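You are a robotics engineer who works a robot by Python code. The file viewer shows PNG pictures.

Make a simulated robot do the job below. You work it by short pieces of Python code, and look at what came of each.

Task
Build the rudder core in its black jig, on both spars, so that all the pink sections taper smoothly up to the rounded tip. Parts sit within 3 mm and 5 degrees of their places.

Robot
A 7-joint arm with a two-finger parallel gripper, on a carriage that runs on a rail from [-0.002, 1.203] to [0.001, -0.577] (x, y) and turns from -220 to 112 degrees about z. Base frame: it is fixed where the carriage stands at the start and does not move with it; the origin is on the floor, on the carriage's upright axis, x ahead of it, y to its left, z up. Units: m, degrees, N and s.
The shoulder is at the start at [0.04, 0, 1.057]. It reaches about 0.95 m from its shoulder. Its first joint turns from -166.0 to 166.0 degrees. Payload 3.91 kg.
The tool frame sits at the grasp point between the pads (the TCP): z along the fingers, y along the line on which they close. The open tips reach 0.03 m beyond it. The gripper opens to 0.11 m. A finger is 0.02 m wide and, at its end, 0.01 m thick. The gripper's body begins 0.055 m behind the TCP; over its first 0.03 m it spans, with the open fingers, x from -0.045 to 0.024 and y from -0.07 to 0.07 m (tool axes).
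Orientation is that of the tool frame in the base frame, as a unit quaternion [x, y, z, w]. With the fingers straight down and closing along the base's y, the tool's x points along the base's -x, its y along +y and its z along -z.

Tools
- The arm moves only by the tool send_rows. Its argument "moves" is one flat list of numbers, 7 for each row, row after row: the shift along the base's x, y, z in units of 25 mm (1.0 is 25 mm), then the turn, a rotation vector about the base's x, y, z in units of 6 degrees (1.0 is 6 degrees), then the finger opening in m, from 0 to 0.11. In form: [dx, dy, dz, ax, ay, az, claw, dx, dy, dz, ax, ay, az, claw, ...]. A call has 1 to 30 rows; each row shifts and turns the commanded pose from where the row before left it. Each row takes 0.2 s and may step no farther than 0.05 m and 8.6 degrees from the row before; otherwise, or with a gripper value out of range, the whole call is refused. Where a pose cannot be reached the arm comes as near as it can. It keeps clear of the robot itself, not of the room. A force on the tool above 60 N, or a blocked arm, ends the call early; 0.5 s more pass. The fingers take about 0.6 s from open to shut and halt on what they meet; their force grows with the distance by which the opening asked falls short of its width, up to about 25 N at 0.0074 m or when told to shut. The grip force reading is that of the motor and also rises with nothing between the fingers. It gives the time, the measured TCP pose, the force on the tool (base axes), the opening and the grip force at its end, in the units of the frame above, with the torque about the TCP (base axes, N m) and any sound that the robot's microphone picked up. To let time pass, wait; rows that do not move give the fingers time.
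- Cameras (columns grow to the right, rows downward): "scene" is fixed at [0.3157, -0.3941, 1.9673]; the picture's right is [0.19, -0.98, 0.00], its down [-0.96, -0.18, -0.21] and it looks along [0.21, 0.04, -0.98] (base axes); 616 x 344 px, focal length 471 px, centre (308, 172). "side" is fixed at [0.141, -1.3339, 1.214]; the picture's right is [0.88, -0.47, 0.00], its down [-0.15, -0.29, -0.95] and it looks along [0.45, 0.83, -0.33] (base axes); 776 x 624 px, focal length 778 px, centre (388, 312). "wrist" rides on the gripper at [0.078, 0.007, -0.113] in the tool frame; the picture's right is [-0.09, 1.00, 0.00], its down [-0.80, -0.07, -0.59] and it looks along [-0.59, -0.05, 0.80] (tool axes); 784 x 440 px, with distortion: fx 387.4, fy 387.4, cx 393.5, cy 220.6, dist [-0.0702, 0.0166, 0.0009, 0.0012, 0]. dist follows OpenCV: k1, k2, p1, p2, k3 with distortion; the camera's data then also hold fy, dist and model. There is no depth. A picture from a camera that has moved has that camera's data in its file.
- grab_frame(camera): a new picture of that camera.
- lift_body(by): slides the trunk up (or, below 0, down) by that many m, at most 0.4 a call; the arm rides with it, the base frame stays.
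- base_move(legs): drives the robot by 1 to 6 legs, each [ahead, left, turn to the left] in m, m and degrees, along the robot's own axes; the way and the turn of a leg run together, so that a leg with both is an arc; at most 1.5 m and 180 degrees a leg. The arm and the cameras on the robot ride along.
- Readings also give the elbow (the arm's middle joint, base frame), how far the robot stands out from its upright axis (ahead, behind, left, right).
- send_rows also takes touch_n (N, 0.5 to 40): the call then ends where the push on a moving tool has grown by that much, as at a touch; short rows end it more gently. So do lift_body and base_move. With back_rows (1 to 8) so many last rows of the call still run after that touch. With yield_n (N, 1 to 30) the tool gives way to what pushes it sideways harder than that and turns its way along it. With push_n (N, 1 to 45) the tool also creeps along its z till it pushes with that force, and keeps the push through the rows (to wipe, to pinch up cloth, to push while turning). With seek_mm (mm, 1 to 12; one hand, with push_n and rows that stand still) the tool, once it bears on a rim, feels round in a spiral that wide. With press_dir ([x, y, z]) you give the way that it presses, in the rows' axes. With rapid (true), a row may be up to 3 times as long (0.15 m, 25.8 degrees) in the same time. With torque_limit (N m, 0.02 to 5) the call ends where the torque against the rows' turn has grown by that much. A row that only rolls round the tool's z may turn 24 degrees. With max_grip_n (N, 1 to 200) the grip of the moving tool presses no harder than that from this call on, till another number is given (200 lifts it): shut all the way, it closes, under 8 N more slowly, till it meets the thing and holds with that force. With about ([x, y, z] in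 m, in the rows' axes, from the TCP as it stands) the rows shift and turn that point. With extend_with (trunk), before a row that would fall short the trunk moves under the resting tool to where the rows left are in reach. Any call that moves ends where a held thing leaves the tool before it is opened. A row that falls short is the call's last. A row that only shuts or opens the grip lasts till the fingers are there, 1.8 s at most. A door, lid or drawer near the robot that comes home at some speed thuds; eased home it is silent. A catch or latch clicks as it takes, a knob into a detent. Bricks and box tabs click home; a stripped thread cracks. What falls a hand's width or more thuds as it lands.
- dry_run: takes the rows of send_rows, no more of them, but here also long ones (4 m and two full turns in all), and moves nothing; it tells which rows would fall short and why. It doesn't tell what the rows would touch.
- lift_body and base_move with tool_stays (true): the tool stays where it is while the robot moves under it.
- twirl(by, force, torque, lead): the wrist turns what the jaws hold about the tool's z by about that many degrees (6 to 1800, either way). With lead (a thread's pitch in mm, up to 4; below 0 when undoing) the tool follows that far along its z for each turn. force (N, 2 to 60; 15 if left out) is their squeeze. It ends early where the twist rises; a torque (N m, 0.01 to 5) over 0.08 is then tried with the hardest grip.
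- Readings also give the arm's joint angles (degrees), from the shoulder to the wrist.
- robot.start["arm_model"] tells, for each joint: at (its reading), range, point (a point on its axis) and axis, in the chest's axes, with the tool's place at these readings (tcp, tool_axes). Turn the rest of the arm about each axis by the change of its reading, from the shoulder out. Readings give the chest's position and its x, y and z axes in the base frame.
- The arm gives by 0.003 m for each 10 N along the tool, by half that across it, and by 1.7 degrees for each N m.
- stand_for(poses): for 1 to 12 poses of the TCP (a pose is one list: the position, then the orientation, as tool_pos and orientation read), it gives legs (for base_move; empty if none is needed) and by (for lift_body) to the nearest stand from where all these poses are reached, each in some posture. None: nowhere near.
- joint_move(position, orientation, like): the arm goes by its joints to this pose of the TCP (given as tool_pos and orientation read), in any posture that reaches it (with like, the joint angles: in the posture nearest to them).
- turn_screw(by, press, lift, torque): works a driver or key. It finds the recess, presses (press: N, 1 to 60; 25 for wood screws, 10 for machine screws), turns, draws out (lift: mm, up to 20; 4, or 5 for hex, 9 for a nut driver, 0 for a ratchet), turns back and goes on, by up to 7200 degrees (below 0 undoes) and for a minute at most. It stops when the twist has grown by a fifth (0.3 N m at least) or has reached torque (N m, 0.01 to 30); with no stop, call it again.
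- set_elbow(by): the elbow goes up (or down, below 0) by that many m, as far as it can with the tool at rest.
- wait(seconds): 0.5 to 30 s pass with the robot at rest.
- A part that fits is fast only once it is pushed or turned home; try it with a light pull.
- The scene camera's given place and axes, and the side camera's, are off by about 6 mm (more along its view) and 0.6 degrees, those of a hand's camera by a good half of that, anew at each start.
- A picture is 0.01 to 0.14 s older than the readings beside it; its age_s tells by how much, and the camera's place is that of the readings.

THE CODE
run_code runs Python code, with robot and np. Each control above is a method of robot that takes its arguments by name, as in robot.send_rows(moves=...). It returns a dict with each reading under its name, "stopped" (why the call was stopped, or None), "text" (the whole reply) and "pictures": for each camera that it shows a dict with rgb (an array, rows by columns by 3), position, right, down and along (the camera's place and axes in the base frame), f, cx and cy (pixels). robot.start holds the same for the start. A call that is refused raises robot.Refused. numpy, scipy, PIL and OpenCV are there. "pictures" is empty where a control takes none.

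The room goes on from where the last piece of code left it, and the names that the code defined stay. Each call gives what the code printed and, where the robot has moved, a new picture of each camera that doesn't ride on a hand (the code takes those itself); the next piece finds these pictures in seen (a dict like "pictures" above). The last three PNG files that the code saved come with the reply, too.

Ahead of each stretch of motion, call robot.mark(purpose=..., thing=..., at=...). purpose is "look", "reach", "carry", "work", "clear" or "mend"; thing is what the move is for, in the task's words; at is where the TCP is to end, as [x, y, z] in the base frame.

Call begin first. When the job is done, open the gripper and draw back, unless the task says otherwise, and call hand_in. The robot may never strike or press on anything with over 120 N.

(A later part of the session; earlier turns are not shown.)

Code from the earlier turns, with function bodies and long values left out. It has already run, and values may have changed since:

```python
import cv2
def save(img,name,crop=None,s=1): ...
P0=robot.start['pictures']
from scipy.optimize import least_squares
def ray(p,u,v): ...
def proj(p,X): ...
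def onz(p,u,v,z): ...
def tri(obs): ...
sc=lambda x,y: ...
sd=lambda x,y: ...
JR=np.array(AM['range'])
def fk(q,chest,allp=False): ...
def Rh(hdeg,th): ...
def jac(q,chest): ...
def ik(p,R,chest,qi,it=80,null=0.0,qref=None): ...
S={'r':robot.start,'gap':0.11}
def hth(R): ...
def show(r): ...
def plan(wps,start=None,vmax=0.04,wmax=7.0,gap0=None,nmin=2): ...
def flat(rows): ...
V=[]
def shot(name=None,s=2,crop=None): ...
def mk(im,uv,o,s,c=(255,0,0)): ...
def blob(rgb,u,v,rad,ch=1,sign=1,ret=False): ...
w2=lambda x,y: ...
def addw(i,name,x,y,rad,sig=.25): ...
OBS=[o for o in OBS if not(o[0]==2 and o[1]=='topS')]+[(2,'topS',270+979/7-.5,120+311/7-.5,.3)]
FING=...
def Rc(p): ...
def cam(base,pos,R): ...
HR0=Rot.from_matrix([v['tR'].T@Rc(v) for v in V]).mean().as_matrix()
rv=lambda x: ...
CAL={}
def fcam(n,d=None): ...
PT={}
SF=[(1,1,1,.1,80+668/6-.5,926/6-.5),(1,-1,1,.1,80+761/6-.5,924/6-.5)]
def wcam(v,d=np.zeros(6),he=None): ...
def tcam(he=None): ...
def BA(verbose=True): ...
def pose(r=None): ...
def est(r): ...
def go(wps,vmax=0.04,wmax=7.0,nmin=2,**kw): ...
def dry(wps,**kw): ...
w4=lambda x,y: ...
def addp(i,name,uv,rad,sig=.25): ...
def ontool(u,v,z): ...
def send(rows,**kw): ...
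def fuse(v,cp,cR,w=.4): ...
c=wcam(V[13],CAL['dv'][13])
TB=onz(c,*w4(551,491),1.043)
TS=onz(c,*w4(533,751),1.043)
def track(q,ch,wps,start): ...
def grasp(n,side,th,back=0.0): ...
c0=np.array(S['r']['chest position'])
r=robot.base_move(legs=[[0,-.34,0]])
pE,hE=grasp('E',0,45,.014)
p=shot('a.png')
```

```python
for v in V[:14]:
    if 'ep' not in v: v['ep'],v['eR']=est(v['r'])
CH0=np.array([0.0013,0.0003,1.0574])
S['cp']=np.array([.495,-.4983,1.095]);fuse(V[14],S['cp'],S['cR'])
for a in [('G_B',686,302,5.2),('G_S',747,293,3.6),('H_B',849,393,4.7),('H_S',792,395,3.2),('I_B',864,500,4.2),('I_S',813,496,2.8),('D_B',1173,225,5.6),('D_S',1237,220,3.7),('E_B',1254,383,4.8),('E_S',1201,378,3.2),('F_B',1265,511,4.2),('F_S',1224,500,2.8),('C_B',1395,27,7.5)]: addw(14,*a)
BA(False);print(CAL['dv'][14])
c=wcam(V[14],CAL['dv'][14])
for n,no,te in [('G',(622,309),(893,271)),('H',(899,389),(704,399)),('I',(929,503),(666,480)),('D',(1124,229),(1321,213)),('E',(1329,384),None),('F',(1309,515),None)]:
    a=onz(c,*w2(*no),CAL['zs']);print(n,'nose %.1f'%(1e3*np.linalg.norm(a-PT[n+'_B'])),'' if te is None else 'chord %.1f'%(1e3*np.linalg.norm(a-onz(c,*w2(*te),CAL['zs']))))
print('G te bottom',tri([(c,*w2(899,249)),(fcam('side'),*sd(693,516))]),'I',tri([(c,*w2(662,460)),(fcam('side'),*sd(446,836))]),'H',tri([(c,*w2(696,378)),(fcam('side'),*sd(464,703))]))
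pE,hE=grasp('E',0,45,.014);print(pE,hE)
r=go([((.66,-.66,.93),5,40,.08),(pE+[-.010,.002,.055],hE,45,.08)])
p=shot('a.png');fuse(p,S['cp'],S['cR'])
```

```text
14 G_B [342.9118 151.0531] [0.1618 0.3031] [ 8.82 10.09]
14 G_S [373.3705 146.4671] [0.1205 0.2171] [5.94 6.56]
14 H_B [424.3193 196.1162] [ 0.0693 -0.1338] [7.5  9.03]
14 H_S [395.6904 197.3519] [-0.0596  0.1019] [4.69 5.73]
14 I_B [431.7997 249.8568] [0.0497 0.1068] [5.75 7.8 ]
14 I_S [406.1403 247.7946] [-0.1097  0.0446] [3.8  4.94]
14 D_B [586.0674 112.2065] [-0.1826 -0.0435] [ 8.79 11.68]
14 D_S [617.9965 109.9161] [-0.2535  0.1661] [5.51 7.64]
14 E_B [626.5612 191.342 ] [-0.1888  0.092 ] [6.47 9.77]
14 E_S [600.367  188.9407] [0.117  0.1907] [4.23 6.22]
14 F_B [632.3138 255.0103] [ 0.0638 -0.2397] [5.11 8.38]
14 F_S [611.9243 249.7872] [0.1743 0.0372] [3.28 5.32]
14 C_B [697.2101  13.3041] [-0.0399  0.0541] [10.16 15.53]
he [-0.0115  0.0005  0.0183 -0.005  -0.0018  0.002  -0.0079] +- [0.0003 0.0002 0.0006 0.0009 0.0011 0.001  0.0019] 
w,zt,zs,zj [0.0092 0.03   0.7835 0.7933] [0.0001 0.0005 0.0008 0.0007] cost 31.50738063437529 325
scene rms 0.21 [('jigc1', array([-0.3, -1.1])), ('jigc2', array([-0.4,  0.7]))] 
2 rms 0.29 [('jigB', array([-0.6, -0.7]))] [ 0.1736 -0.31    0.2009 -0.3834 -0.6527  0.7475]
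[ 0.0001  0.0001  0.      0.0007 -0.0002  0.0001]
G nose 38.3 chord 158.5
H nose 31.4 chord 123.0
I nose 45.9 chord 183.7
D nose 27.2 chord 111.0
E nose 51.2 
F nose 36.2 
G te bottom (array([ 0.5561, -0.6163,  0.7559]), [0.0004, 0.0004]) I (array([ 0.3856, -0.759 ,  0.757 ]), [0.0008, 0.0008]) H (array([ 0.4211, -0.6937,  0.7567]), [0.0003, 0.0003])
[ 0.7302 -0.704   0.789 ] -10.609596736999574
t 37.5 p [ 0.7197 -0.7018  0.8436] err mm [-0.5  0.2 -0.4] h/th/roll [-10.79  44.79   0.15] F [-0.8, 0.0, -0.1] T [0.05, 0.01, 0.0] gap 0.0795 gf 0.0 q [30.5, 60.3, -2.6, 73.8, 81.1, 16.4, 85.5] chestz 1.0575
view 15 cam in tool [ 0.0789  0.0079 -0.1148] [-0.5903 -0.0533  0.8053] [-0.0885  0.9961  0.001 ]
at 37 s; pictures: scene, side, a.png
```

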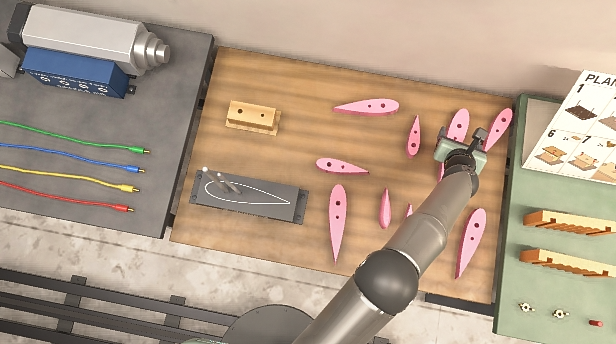

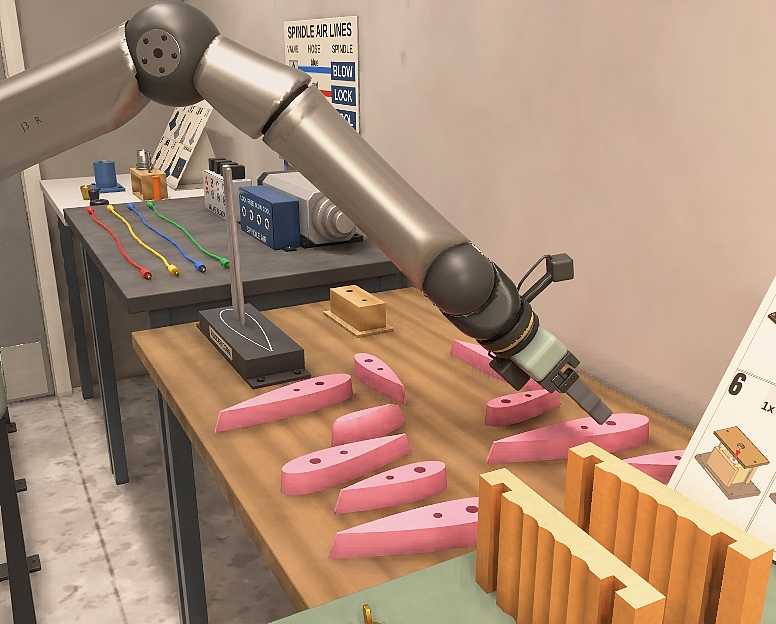

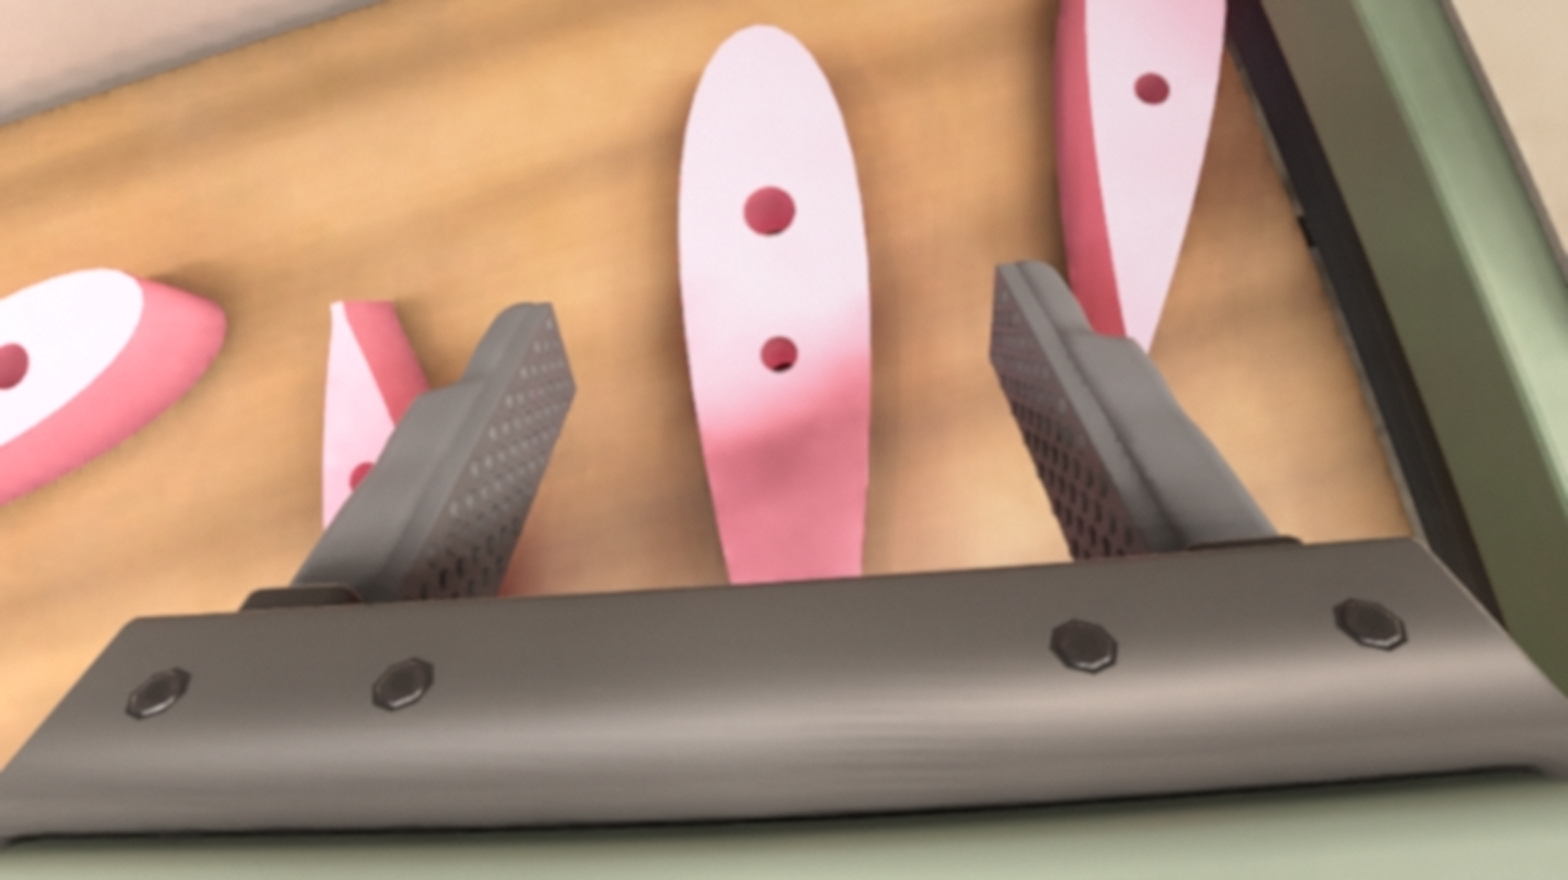

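```python
for a in [('E_B',769,210,13),('E_S',779,353,9.5),('F_S',1151,89,9)]: addw(15,*a)
BA(False);print(CAL['dv'][15])
c=wcam(V[15],CAL['dv'][15])
def holed(c,uv,rad,z):
    cc,el,E=blob(c['rgb'],*uv,rad,ret=True);X=np.array([onz(c,*e,z) for e in E]);el=cv2.fitEllipse((X[:,:2]*1e3).astype(np.float32));return np.array(el[0])/1e3,np.round(el[1],2)
print(holed(c,w2(769,210),13,CAL['zs']),holed(c,w2(779,353),9.5,CAL['zs']),np.linalg.norm(PT['E_B']-PT['E_S']))
print('E nose',np.linalg.norm(onz(c,*w2(763,25),CAL['zs'])-PT['E_B']),'width',np.linalg.norm(onz(c,*w2(679,255),CAL['zs'])-onz(c,*w2(865,240),CAL['zs'])))
print('D te',tri([(c,*w2(392,302)),(fcam('side'),*sd(1141,375))]),tri([(c,*w2(334,302)),(fcam('side'),*sd(1129,324))]))
for z in(.79,.80,.81,.82): print(z,onz(c,*w2(1352,0),z),onz(c,*w2(1568,455),z),onz(fcam('scene'),440+316/4,50+185/4,z),onz(fcam('scene'),440+228/4,50+1128/4,z))
print('plan',tri([(fcam('scene'),440+328/4-.5,50+470/4-.5),(fcam('side'),667,485)]))
for z in(.95,1.0,1.05,1.1): print(z,onz(fcam('scene'),440+577/4,50+80/4,z))
print(grasp('E',0,45,.014))
```

```text
15 E_B [384.222 105.11 ] [-0.028  0.36 ] [23.94 25.61]
15 E_S [389.0731 176.5327] [-0.1769  0.2827] [17.26 18.19]
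15 F_S [575.5027  43.9758] [ 0.2527 -0.2742] [15.09 17.41]
he [-0.0116  0.0004  0.0176 -0.0056 -0.0012  0.0001 -0.0087] +- [0.0003 0.0002 0.0007 0.0009 0.001  0.0009 0.0018] 
w,zt,zs,zj [0.0093 0.0295 0.7841 0.7939] [0.0001 0.0005 0.0007 0.0007] cost 39.29258844213125 337
scene rms 0.22 [('jigc1', array([-0.3, -1.1])), ('jigc2', array([-0.4,  0.7]))] 
2 rms 0.28 [('jigB', array([-0.6, -0.7]))] [ 0.1621 -0.1174  0.1715 -0.0657 -0.6899  0.6298]
[-0.0008 -0.0003  0.0001 -0.0003  0.0002 -0.0005]
(array([ 0.7808, -0.7124]), array([12.38, 12.49])) (array([ 0.7455, -0.7058]), array([8.34, 8.51])) 0.03593213596311071
E nose 0.05112633071278111 width 0.04485696522370251
D te (array([ 0.7972, -0.6029,  0.7583]), [0.0001, 0.0001]) (array([ 0.7887, -0.6016,  0.7847]), [0.0002, 0.0002])
0.79 [ 0.794  -0.8637  0.79  ] [ 0.6764 -0.8687  0.79  ] [ 0.8897 -0.8574  0.79  ] [ 0.283  -0.8628  0.79  ]
0.8 [ 0.7883 -0.8543  0.8   ] [ 0.6777 -0.859   0.8   ] [ 0.8849 -0.8536  0.8   ] [ 0.2833 -0.8589  0.8   ]
0.81 [ 0.7826 -0.8449  0.81  ] [ 0.679  -0.8493  0.81  ] [ 0.8801 -0.8497  0.81  ] [ 0.2836 -0.855   0.81  ]
0.82 [ 0.7769 -0.8355  0.82  ] [ 0.6803 -0.8396  0.82  ] [ 0.8753 -0.8458  0.82  ] [ 0.2839 -0.851   0.82  ]
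plan (array([ 0.6938, -0.8759,  0.8096]), [0.0027, 0.0027])
0.95 [ 0.9063 -0.9381  0.95  ]
1.0 [ 0.8775 -0.9117  1.    ]
1.05 [ 0.8488 -0.8854  1.05  ]
1.1 [ 0.8201 -0.859   1.1   ]
(array([ 0.7317, -0.7032,  0.789 ]), np.float64(-10.6239440117293))
at 37 s; pictures: none, as the robot has not moved
```

```python
r=go([((.7305,-.7033,.812),-10.6,45,.072),((.7317,-.7034,.790),-10.6,45,.066)],vmax=.025)
p=shot();fuse(p,S['cp'],S['cR'])
r=send([[0,0,0,0,0,0,0.0]])
p=shot('a.png');fuse(p,S['cp'],S['cR'])
s=robot.grab_frame(camera='side')['pictures']['side'];save(s['rgb'],'b.png',(470,290,680,480),5)
for i in(-2,-1):
    c=wcam(V[i])
    for n,rad in(('E_B',19),('E_S',13)):
        print(n,holed(c,proj(c,PT[n])[0],rad,CAL['zs']),PT[n])
```

```text
t 38.8 p [ 0.7309 -0.7021  0.7902] err mm [-0.8  1.3  0.2] h/th/roll [-10.81  44.74   0.11] F [-0.1, 0.2, -0.7] T [-0.01, -0.01, -0.01] gap 0.0706 gf 0.1 q [31.7, 67.5, 0.4, 68.2, 84.0, 14.2, 80.8] chestz 1.0574
view 16 cam in tool [ 0.0787  0.0074 -0.1142] [-0.5928 -0.0522  0.8037] [-0.088   0.9961 -0.0002]
t 39.9 p [ 0.7309 -0.702   0.7901] err mm [-0.8  1.4  0.1] h/th/roll [-10.81  44.68   0.11] F [-0.1, -0.7, -0.7] T [-0.01, 0.0, -0.02] gap 0.044 gf 25.1 q [31.7, 67.5, 0.4, 68.2, 83.9, 14.2, 80.9] chestz 1.0574
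  >> 1 rows ['mean force: [-0.06, -0.02, 0.03]']
view 17 cam in tool [ 0.0786  0.0075 -0.1143] [-0.5923 -0.0521  0.804 ] [-0.0876  0.9962 -0.0001]
E_B (array([ 0.7802, -0.7119]), array([12.38, 12.4 ])) [ 0.7808 -0.7124  0.7841]
E_S (array([ 0.7455, -0.7055]), array([8.43, 8.51])) [ 0.7454 -0.7058  0.7841]
E_B (array([ 0.7802, -0.7116]), array([12.36, 12.42])) [ 0.7808 -0.7124  0.7841]
E_S (array([ 0.7455, -0.7052]), array([8.43, 8.53])) [ 0.7454 -0.7058  0.7841]
at 40 s; pictures: scene, side, a.png, b.png
```

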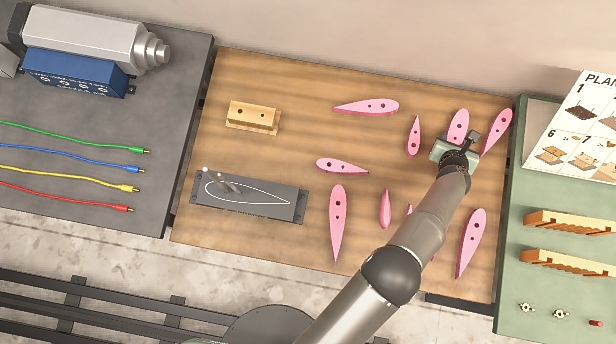

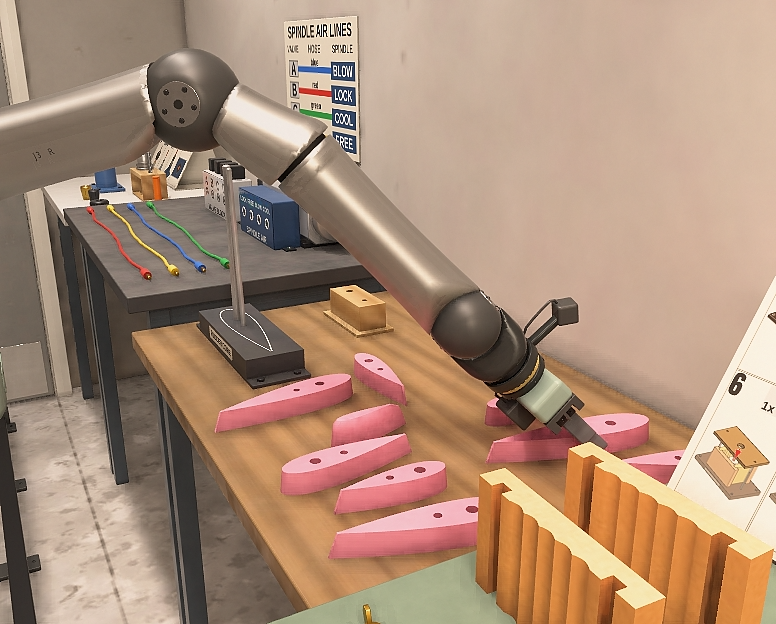

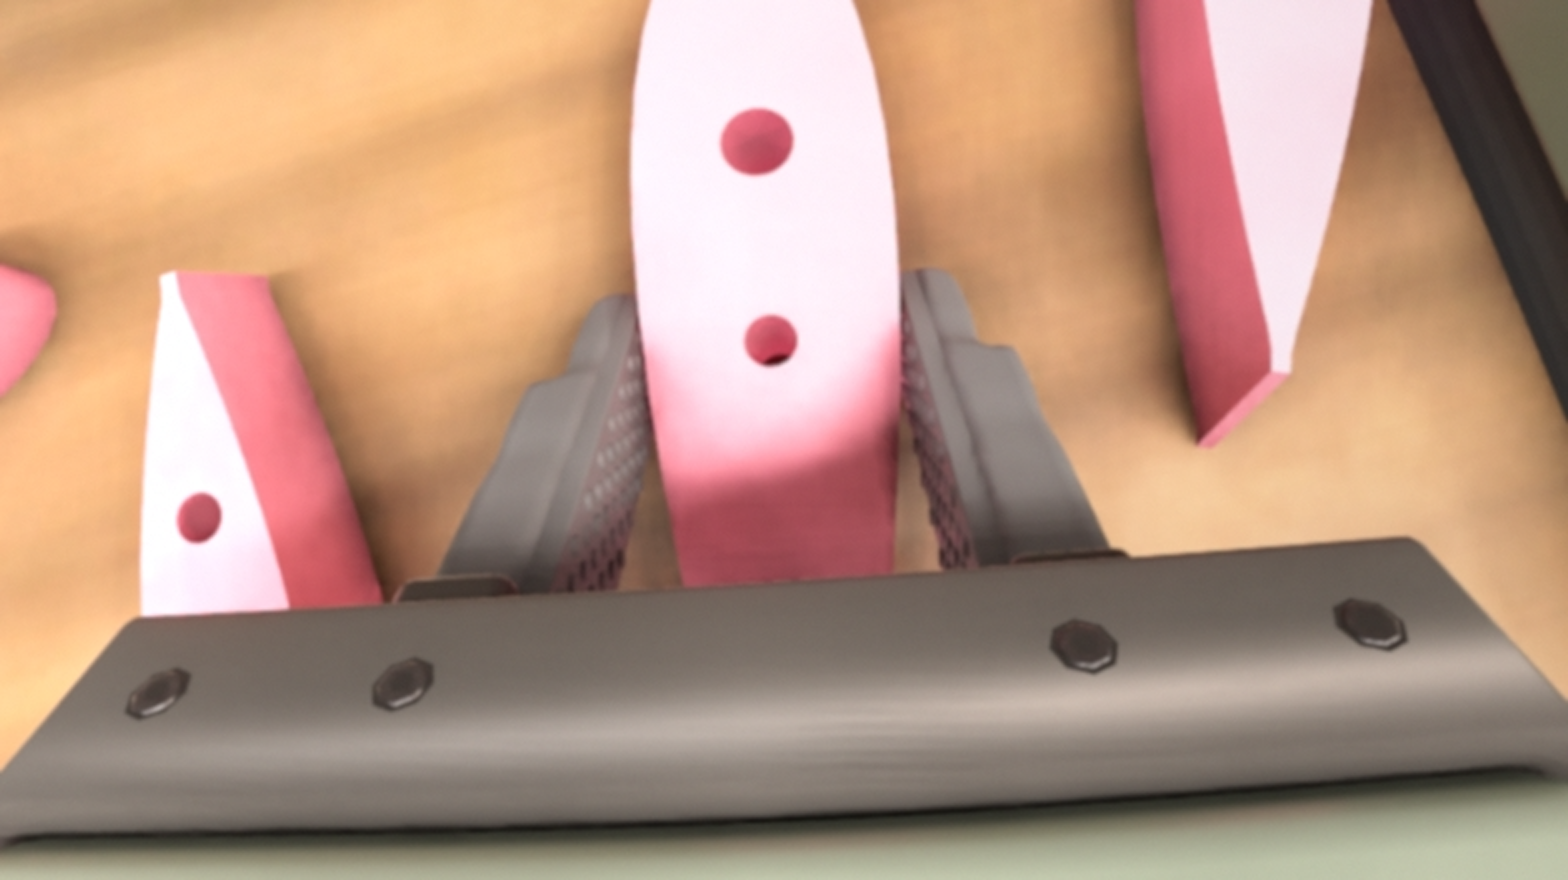

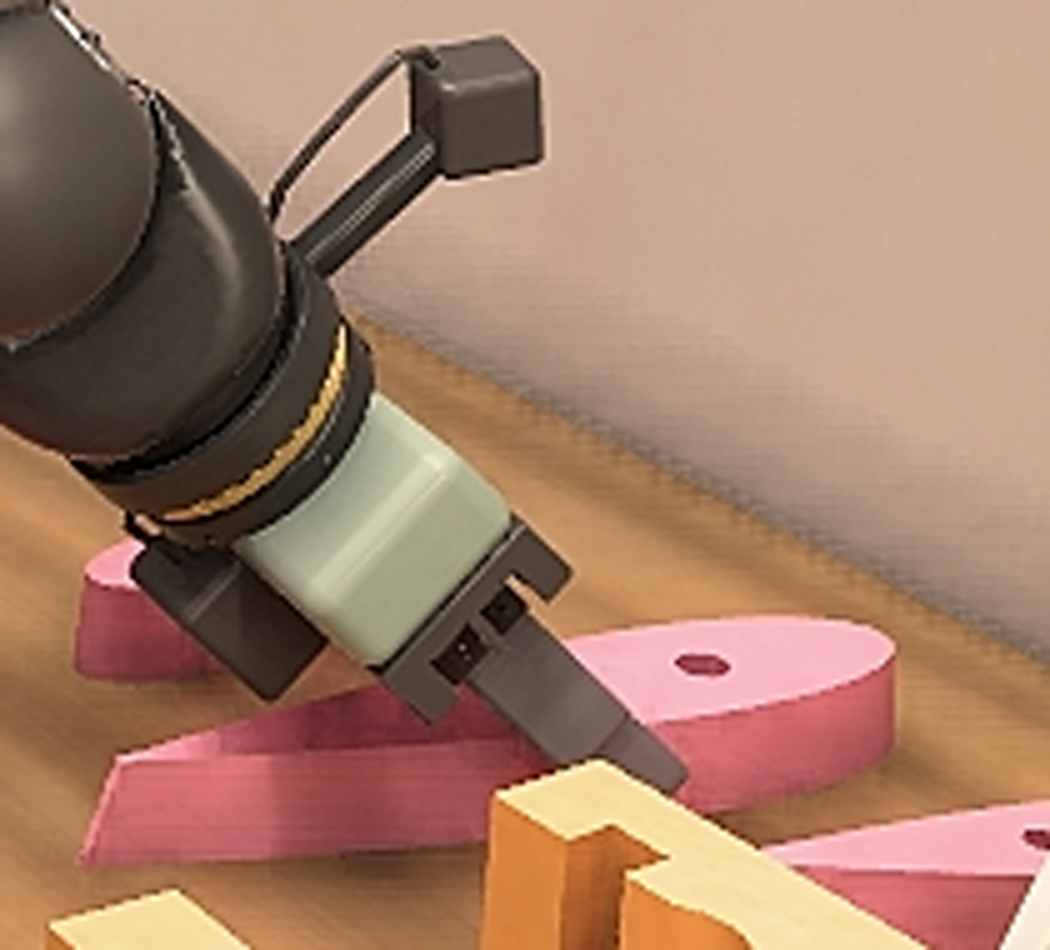

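```python
def addc(i,name,rad,z=None,sig=.25):
    c=wcam(V[i]);z=PT[name][2] if z is None else z
    xy,d=holed(c,proj(c,PT[name])[0],rad,z);uv=proj(c,np.r_[xy,z])[0];OBS.append((i,name,*uv,sig));print(i,name,uv,uv-proj(c,PT[name])[0],d)
OBS=[o for o in OBS if o[0]!=15]
addc(15,'E_B',13);addc(15,'E_S',9.5);addc(15,'F_S',9)
addc(16,'E_B',19);addc(16,'E_S',13);addc(16,'D_S',12)
import inspect
def BA(verbose=False,zts=.002,fs=.005):
    names=sorted({o[1] for o in OBS});vs=sorted({o[0] for o in OBS if not isinstance(o[0],str)})
    X0=[]
    for n in names:
        if n in PT: X0.append(PT[n]);continue
        ob=[((fcam(o[0]) if isinstance(o[0],str) else wcam(V[o[0]])),o[2],o[3]) for o in OBS if o[1]==n]
        X0.append(tri(ob)[0] if len(ob)>1 else onz(*ob[0],.778))
    N0=23
    x0=np.r_[CAL['he'],CAL['scene'],CAL['side'],CAL['w'],CAL['zt'],CAL['zs'],CAL['zj'],np.zeros(6*len(vs)),np.ravel(X0)]
    by={}
    for o in OBS: by.setdefault(o[0],[]).append(o)
    by={k:(np.array([names.index(o[1]) for o in v]),np.array([o[2:4] for o in v]),np.array([o[4] for o in v])) for k,v in by.items()}
    isec=[i for i,n in enumerate(names) if n[1:] in('_B','_S')];ijig=[i for i,n in enumerate(names) if n.startswith('jig')]
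    pr=np.array([(names.index(n+'_B'),names.index(n+'_S')) for n in 'ABCDEFGHI']+[(names.index('jigB'),names.index('jigS'))])
    F=np.array(FING)
    def cp(d,R,s1,s2): return (R.T@d)/np.array([s1,s1,s2])
    def res(x,det=False):
        he,ds,dd=x[:7],x[7:13],x[13:19];w,zt,zs,zj=x[19:23];dv=x[N0:N0+6*len(vs)].reshape(-1,6);X=x[N0+6*len(vs):].reshape(-1,3)
        out=[];D={}
        for k,(ix,uv,sg) in by.items():
            c=fcam(k,ds if k=='scene' else dd) if isinstance(k,str) else wcam(V[k],dv[vs.index(k)],he)
            e=proj(c,X[ix])-uv;D[k]=(ix,e);out.append((e/sg[:,None]).ravel())
        e=proj(tcam(he),np.stack([F[:,1]*w,F[:,2]*F[:,0]/2,0*F[:,0]+zt],1))-F[:,3:];D['f']=e;out.append(e.ravel()/.7)
        e=np.array([proj(fcam('side',dd),V[i]['ep']+V[i]['eR']@[sx*w,sy*g/2,zt])[0]-[u,v] for i,sx,sy,g,u,v in SF]);D['sf']=e;out.append(e.ravel()/.8)
        sp=np.linalg.norm(X[pr[:,0]]-X[pr[:,1]],axis=1);D['sp']=sp.mean()
        out+=[(sp-sp.mean())/.00003,cp(he[:3],HR0,.003,.015),he[3:6]/.005,[he[6]/fs],cp(ds[:3],Rc(P0['scene']),.005,.015),ds[3:]/.008,cp(dd[:3],Rc(P0['side']),.005,.015),dd[3:]/.008,[(w-.01)/.001,(zt-.03)/zts],(dv[:,:3]/.0005).ravel(),(dv[:,3:]/.0014).ravel(),(X[isec,2]-zs)/.0001,(X[ijig,2]-zj)/.0001]
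        return D if det else np.concatenate(out)
    s=least_squares(res,x0,x_scale=.001,loss='soft_l1',f_scale=2)
    x=s.x;CAL.update(he=x[:7],scene=x[7:13],side=x[13:19],w=x[19],zt=x[20],zs=x[21],zj=x[22],dv=dict(zip(vs,x[N0:N0+6*len(vs)].reshape(-1,6))))
    PT.update(zip(names,x[N0+6*len(vs):].reshape(-1,3)))
    sig=np.sqrt(np.diag(np.linalg.inv(s.jac.T@s.jac)));D=res(x,True);CAL['sp']=D['sp']
    print('he',x[:7],'+-',sig[:7],'\nw,zt,zs,zj',x[19:23],sig[19:23],'cost %.1f'%s.cost,len(s.fun),'spacing',D['sp'])
    for k in by:
        ix,e=D[k]
        bad=[(names[i],np.round(ee,1)) for i,ee in zip(ix,e) if np.hypot(*ee)>.8]
        if verbose or bad: print(k,'rms %.2f'%np.sqrt((e**2).mean()),bad,'' if isinstance(k,str) else np.round(CAL['dv'][k]*1e3,1))
    if verbose: print('f',D['f'].T,'sf',D['sf'].ravel(),'\nscene',x[7:13],'side',x[13:19])
BA(True)
print(PT['jigB'],PT['jigS'],PT['topB'],PT['topS'])
```

```text
15 E_B [384.1982 105.0273] [-1.113  -1.1475] [12.37 12.48]
15 E_S [389.0623 176.4996] [-1.1633 -1.5107] [8.33 8.5 ]
15 F_S [575.503   43.9369] [-1.5208 -1.1986] [8.4  8.45]
16 E_B [378.6714  70.2526] [-0.8748  1.7672] [12.38 12.4 ]
16 E_S [385.5804 169.6768] [-0.7135  0.0739] [8.43 8.51]
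16 D_S [ 99.3183 258.6179] [ 5.0384 -1.8732] [8.34 8.43]
he [-0.0114  0.0005  0.016  -0.0052 -0.0004  0.0005 -0.006 ] +- [0.0003 0.0002 0.001  0.001  0.0011 0.001  0.002 ] 
w,zt,zs,zj [0.0093 0.0282 0.7845 0.7945] [0.0001 0.0009 0.0009 0.001 ] cost 38.4 359 spacing 0.03597023498334363
scene rms 0.21 [('jigc1', array([-0.3, -1.1]))] 
side rms 0.13 [] 
0 rms 0.04 [] [ 0.   0.   0.  -0.  -0.2  0.1]
1 rms 0.18 [] [ 0.1 -0.1 -0.1 -0.3 -0.2  0.1]
2 rms 0.31 [('jigB', array([-0.5, -0.9]))] [ 0.2 -0.2  0.1  0.1 -0.9  0.7]
3 rms 0.14 [] [-0.1  1.  -0.4  0.4  0.2 -1. ]
4 rms 0.07 [] [-0.3 -0.1  0.3 -0.3  1.1 -0.2]
8 rms 0.06 [] [-0.3  0.  -0.1  0.2  0.6 -0.5]
6 rms 0.06 [] [-0.1 -0.2  0.1 -0.5  0.1 -0.4]
9 rms 0.03 [] [ 0.1  0.5 -0.2  0.8 -0.4  0.4]
13 rms 0.08 [] [ 0.2  0.1  0.1 -0.5 -0.3  1.2]
14 rms 0.06 [] [ 0.4  0.1 -0.2  0.8 -0.3  1.1]
15 rms 0.06 [] [-0.6 -0.4  0.  -0.1  0.2 -0.5]
16 rms 0.06 [] [-0.2 -0.3  1.5  0.6 -0.1 -0.4]
f [[ 0.6084  0.8664 -0.8738 -0.2302 -0.2607  0.4641 -0.2648 -0.7243]
 [ 0.0191  0.2235  0.2566 -0.0981 -0.4856 -0.1759  0.286   0.314 ]] sf [-0.2529 -1.3109 -2.5394 -0.808 ] 
scene [ 0.0061 -0.0086  0.0019  0.0057 -0.0049  0.0025] side [ 0.0022 -0.0007  0.0027  0.005   0.0009 -0.0002]
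[ 0.4929 -0.1516  0.7945] [ 0.4927 -0.1875  0.7945] [ 0.7017 -0.1428  1.0441] [ 0.7052 -0.206   1.0446]
at 40 s; pictures: none, as the robot has not moved
```

```python
def holes_in_tool(v,nrm,guess,rads=(19,13)):
    """guess: (thick,thin) in tool frame; nrm: section's up normal in the tool frame"""
    c=tcam();o=c['position'];out=[]
    d0=nrm@(guess[1]-o)
    e1=np.cross(nrm,[0,1,0]);e1/=np.linalg.norm(e1);e2=np.cross(nrm,e1);ds=[]
    for g,rad in zip(guess,rads):
        cc,el,E=blob(v['rgb'],*proj(c,g)[0],rad,ret=True)
        D=np.array([ray(c,*e)[1] for e in E]);X=D*(d0/(D@nrm))[:,None]
        el=cv2.fitEllipse((np.stack([X@e1,X@e2],1)*1e3).astype(np.float32))
        out.append(nrm*d0+(e1*el[0][0]+e2*el[0][1])/1e3);ds.append(np.array(el[1]))
    k=.036/np.linalg.norm(out[0]-out[1])
    print('scale %.4f'%k,'diam',np.round(np.ravel(ds)*k,2))
    return o+out[0]*k,o+out[1]*k
HD={}
def sethold(v,n,rads=(19,13)):
    R=v['eR'];nrm=R.T@[0,0,1.]
    B,Sm=holes_in_tool(v,nrm,[R.T@(PT[n+s]-v['ep']) for s in('_B','_S')],rads)
    HD.update(B=B,S=Sm,n=nrm,th=hth(R)[1],name=n,rads=rads)
    report()
def report():
    R=Rh(0,HD['th']);b,s=R@HD['B'],R@HD['S'];HD['yaw']=np.degrees(np.arctan2(*(b-s)[[1,0]]))
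    print('in hand (h,left,up) mm: thick',np.round(b*1e3,2),'thin',np.round(s*1e3,2),'yaw %.2f th %.2f'%(HD['yaw'],HD['th']))
def rehold(v):
    HD['B'],HD['S']=holes_in_tool(v,HD['n'],[HD['B'],HD['S']],HD['rads']);report()
TH=.026
def tgt(P,yaw,tilt=0,gap=0,which='S'):
    """waypoint that puts the lower mouth of a hole at P"""
    h=yaw-HD['yaw'];th=HD['th']+tilt
    return (np.array(P)-Rh(h,th)@(HD[which]-TH*HD['n']),h,th,gap)
sethold(V[17],'E')
robot.mark(purpose='carry',thing='largest pink section',at=[.493,-.202,.827])
p0=S['cp'].copy()
w=[(p0+[-.002,.002,.05],-10.6,45,0),((.66,-.56,.98),25,49,0),((.575,-.33,1.09),75,54,0),((.545,-.225,1.10),88,56,0)]
dry(w)
```

```text
scale 1.0147 diam [12.6  12.67  8.6   8.69]
in hand (h,left,up) mm: thick [50.31  0.35 -7.35] thin [14.32  0.14 -7.35] yaw 0.32 th 44.81
19 rows
every row is in reach
at 40 s; pictures: scene, side
```

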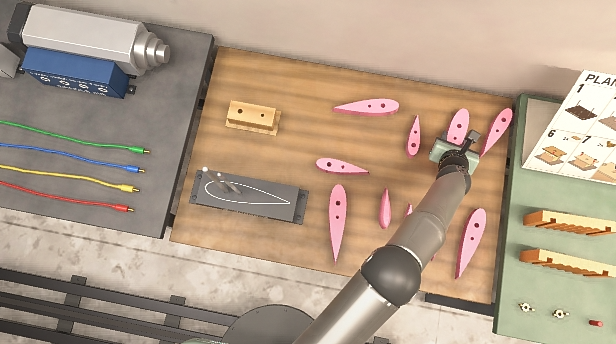

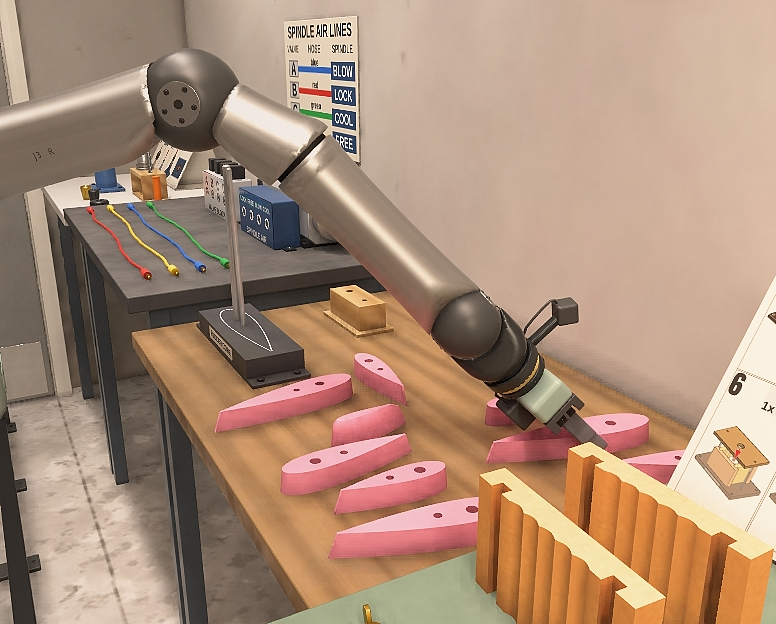

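```python
w[-1]=((.542,-.222,1.095),86,56,0)
r=go(w)
p=shot('a.png');fuse(p,S['cp'],S['cR'])
rehold(p)
c=wcam(p);print(proj(c,[TB+[0,0,.001],TS+[0,0,.001]]))
```

```text
t 44.1 p [ 0.5413 -0.2221  1.0952] err mm [-0.7 -0.1  0.2] h/th/roll [85.98 56.05  0.11] F [-0.1, 0.4, -0.2] T [-0.02, 0.02, 0.0] gap 0.044 gf 25.3 q [20.7, 23.4, 18.1, 104.1, 55.1, 66.9, 60.8] chestz 1.0574
view 18 cam in tool [ 0.0783  0.0068 -0.1125] [-0.5917 -0.0516  0.8045] [-0.0878  0.9962 -0.0007]
scale 1.0089 diam [12.63 12.64  7.81  8.93]
in hand (h,left,up) mm: thick [50.93  0.4  -8.44] thin [14.93  0.27 -8.44] yaw 0.21 th 44.81
[[280.8387 131.1261]
 [270.7838 187.2091]]
at 44 s; pictures: scene, side, a.png
```

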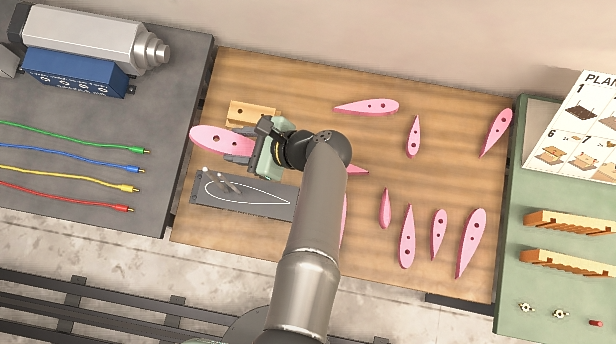

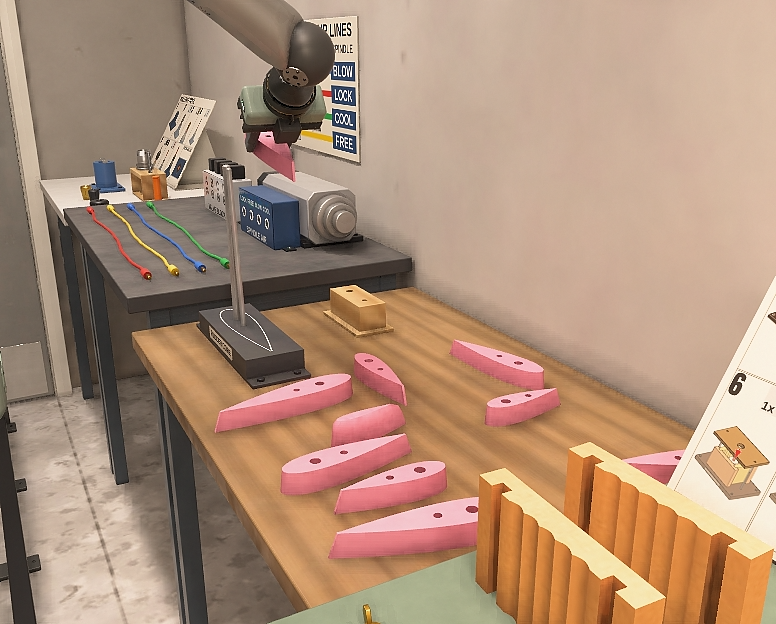

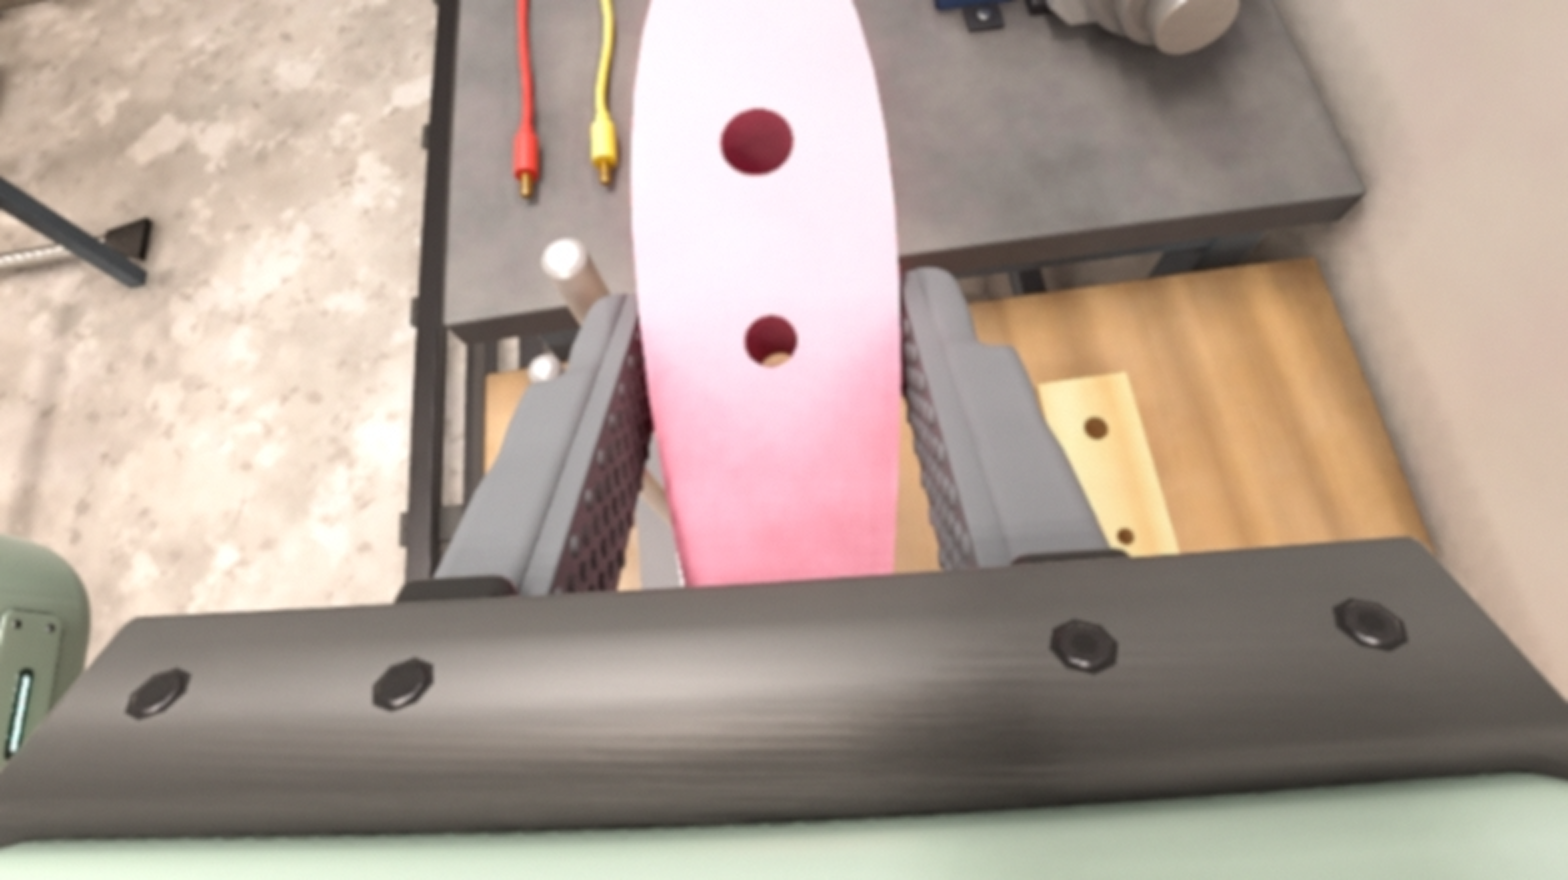

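```python
save(V[18]['rgb'],'a.png',(250,105,320,205),9)
for i,n,uv,rad in[(18,'T1B',w2(564,257),9),(18,'T1S',w2(543,369),5.5),(13,'T1B',w4(551,491),10),(13,'T1S',w4(533,751),5.5)]:
    cc,el,E=blob(V[i]['rgb'],*uv,rad,ch=2,sign=-1,ret=True);print(i,n,cc,cc-uv,el[1])
addw(18,'stS',1125,536,4.5)
OBS+=[(18,'T1B',*w2(563.5,256.5),.4),(18,'T1S',*w2(542.5,368.5),.5),(13,'T1B',*w4(551,491),.3),(13,'T1S',*w4(533,751),.3),('scene','T1B',205,169,.5),('side','T1B',226.7,166.3,.7)]
BA(True);print(PT['T1B'],PT['T1S'],PT['jigB'],PT['jigS'])
sethold(V[17],'E')
for d in(np.zeros(6),CAL['dv'][18]):
    c=wcam(V[18],d);print(onz(c,*w2(563.5,256.5),1.044),onz(c,*w2(542.5,368.5),1.044))
save(seen['scene']['rgb'],'b.png',(190,155,250,205),12)
save(seen['side']['rgb'],'c.png',(205,150,265,200),12)
```

```text
18 T1B [281.0013 129.111 ] [-0.7487  0.861 ] (19.061996459960938, 21.104021072387695)
18 T1S [270.5631 182.9595] [-0.6869 -1.2905] (10.561927795410156, 16.11351203918457)
13 T1B [377.5485 123.1442] [0.1735 0.7692] (19.49402618408203, 23.706663131713867)
13 T1S [372.7384 187.8985] [-0.1366  0.5235] (9.87541675567627, 10.442611694335938)
18 stS [562.3419 267.7768] [0.0919 0.0268] [7.32 8.27]
he [-0.0114  0.0005  0.0151 -0.0047 -0.0003  0.0007 -0.0063] +- [0.0003 0.0002 0.0008 0.0009 0.0011 0.0009 0.002 ] 
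w,zt,zs,zj [0.0093 0.0274 0.7855 0.7955] [0.0001 0.0007 0.0007 0.0008] cost 42.3 379 spacing 0.03596431392564624
scene rms 0.22 [('jigc1', array([-0.3, -1.1]))] 
side rms 0.19 [('T1B', array([-0.8, -0.6]))] 
0 rms 0.05 [] [ 0.   0.1 -0.   0.3 -0.   0.4]
1 rms 0.18 [] [ 0.   0.  -0.1 -0.  -0.2  0.1]
2 rms 0.31 [('jigB', array([-0.5, -0.8]))] [ 0.1 -0.2  0.1  0.1 -0.8  0.7]
3 rms 0.13 [] [-0.1  1.  -0.4  0.5  0.3 -1. ]
4 rms 0.07 [] [-0.4 -0.1  0.2 -0.3  1.1 -0.4]
8 rms 0.06 [] [-0.3  0.1 -0.1  0.3  0.6 -0.6]
6 rms 0.06 [] [-0.1 -0.2  0.1 -0.5  0.1 -0.5]
9 rms 0.03 [] [ 0.1  0.5 -0.2  0.8 -0.4  0.3]
13 rms 0.08 [] [ 0.4  0.2 -0.  -0.8  0.2  0.6]
14 rms 0.06 [] [ 0.3  0.1 -0.2  0.7 -0.2  1.1]
15 rms 0.07 [] [-0.3 -0.4  0.2 -0.2  0.  -0.6]
16 rms 0.06 [] [ 0.  -0.3  1.7  0.6 -0.2 -0.6]
18 rms 0.11 [] [-0.2 -0.5  0.  -0.2 -0.8  0.4]
f [[ 0.6678  0.9345 -0.9142 -0.2593 -0.1373  0.5928 -0.337  -0.7867]
 [ 0.0407  0.258   0.2888 -0.046  -0.4712 -0.1515  0.3214  0.3733]] sf [-0.0699 -1.1913 -2.3416 -0.6906] 
scene [ 0.0079 -0.0072  0.0033  0.0048 -0.0032  0.0021] side [ 0.002  -0.0006  0.0032  0.0054  0.0009 -0.0002]
[ 0.4922 -0.1524  1.045 ] [ 0.4868 -0.1827  1.0452] [ 0.4927 -0.1514  0.7955] [ 0.4925 -0.1873  0.7955]
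scale 1.0170 diam [12.6  12.67  8.6   8.69]
in hand (h,left,up) mm: thick [49.72  0.34 -6.67] thin [13.72  0.13 -6.67] yaw 0.33 th 44.81
[ 0.4921 -0.151   1.044 ] [ 0.4864 -0.1815  1.044 ]
[ 0.4919 -0.1515  1.044 ] [ 0.4863 -0.182   1.044 ]
at 44 s; pictures: a.png, b.png, c.png
```

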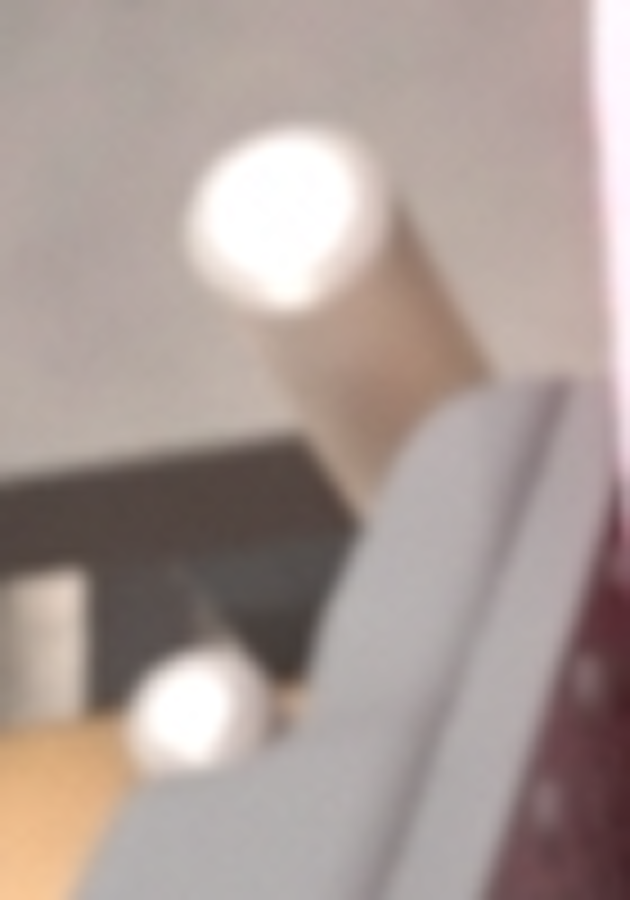

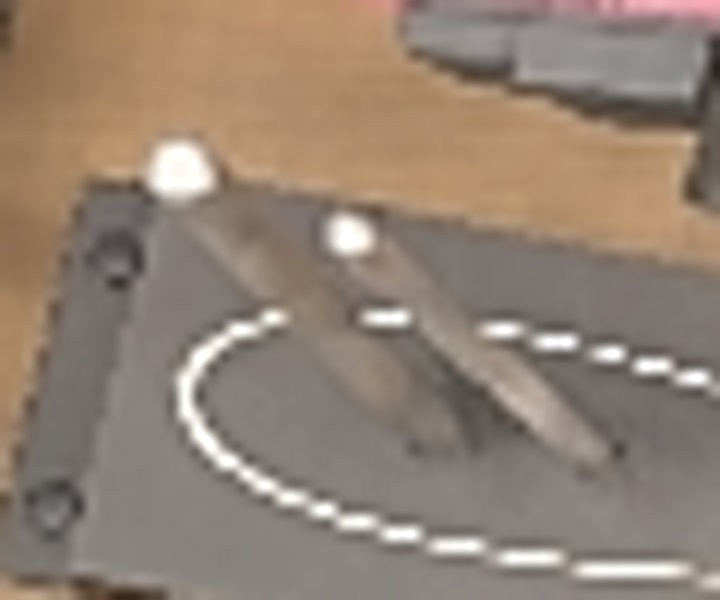

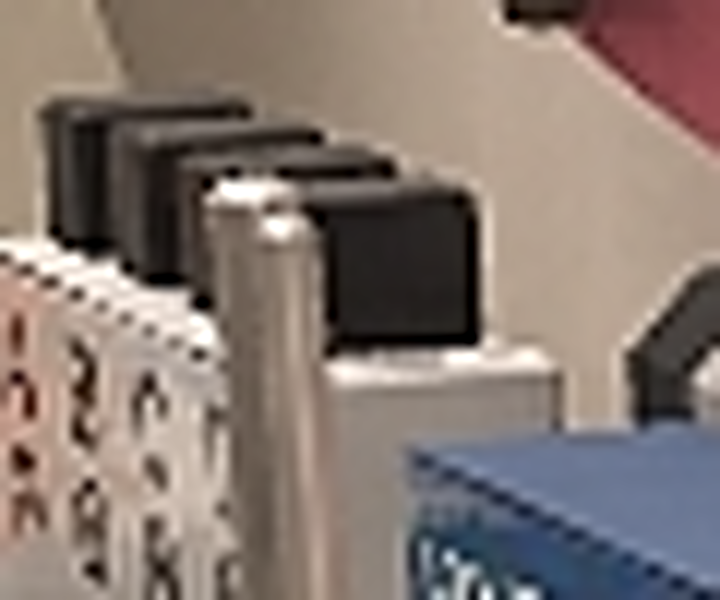

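```python
def sideshot(name,crop=(190,110,310,210),s=9):
    s_=robot.grab_frame(camera='side')['pictures']['side'];save(s_['rgb'],name,crop,s);return s_
r=go([tgt((.497,-.186,1.060),86,11),tgt((.4869,-.1823,1.052),86,11)],vmax=.02)
print('mouth',est(r)[0]+est(r)[1]@(HD['S']-TH*HD['n']))
p=shot('a.png',6,(320,120,450,220));fuse(p,S['cp'],S['cR']);sideshot('b.png');
```

```text
t 45.5 p [ 0.4856 -0.2022  1.0806] err mm [ 0.  -0.2 -0.9] h/th/roll [85.66 55.61  0.33] F [0.0, 0.0, -0.8] T [0.0, -0.02, 0.02] gap 0.044 gf 25.0 q [20.9, 17.0, 19.3, 116.1, 59.3, 63.0, 55.5] chestz 1.0574
mouth [ 0.4871 -0.1826  1.051 ]
view 19 cam in tool [ 0.0793  0.0058 -0.1136] [-0.5919 -0.0538  0.8042] [-0.0871  0.9962  0.0024]
at 45 s; pictures: scene, side, a.png, b.png
```

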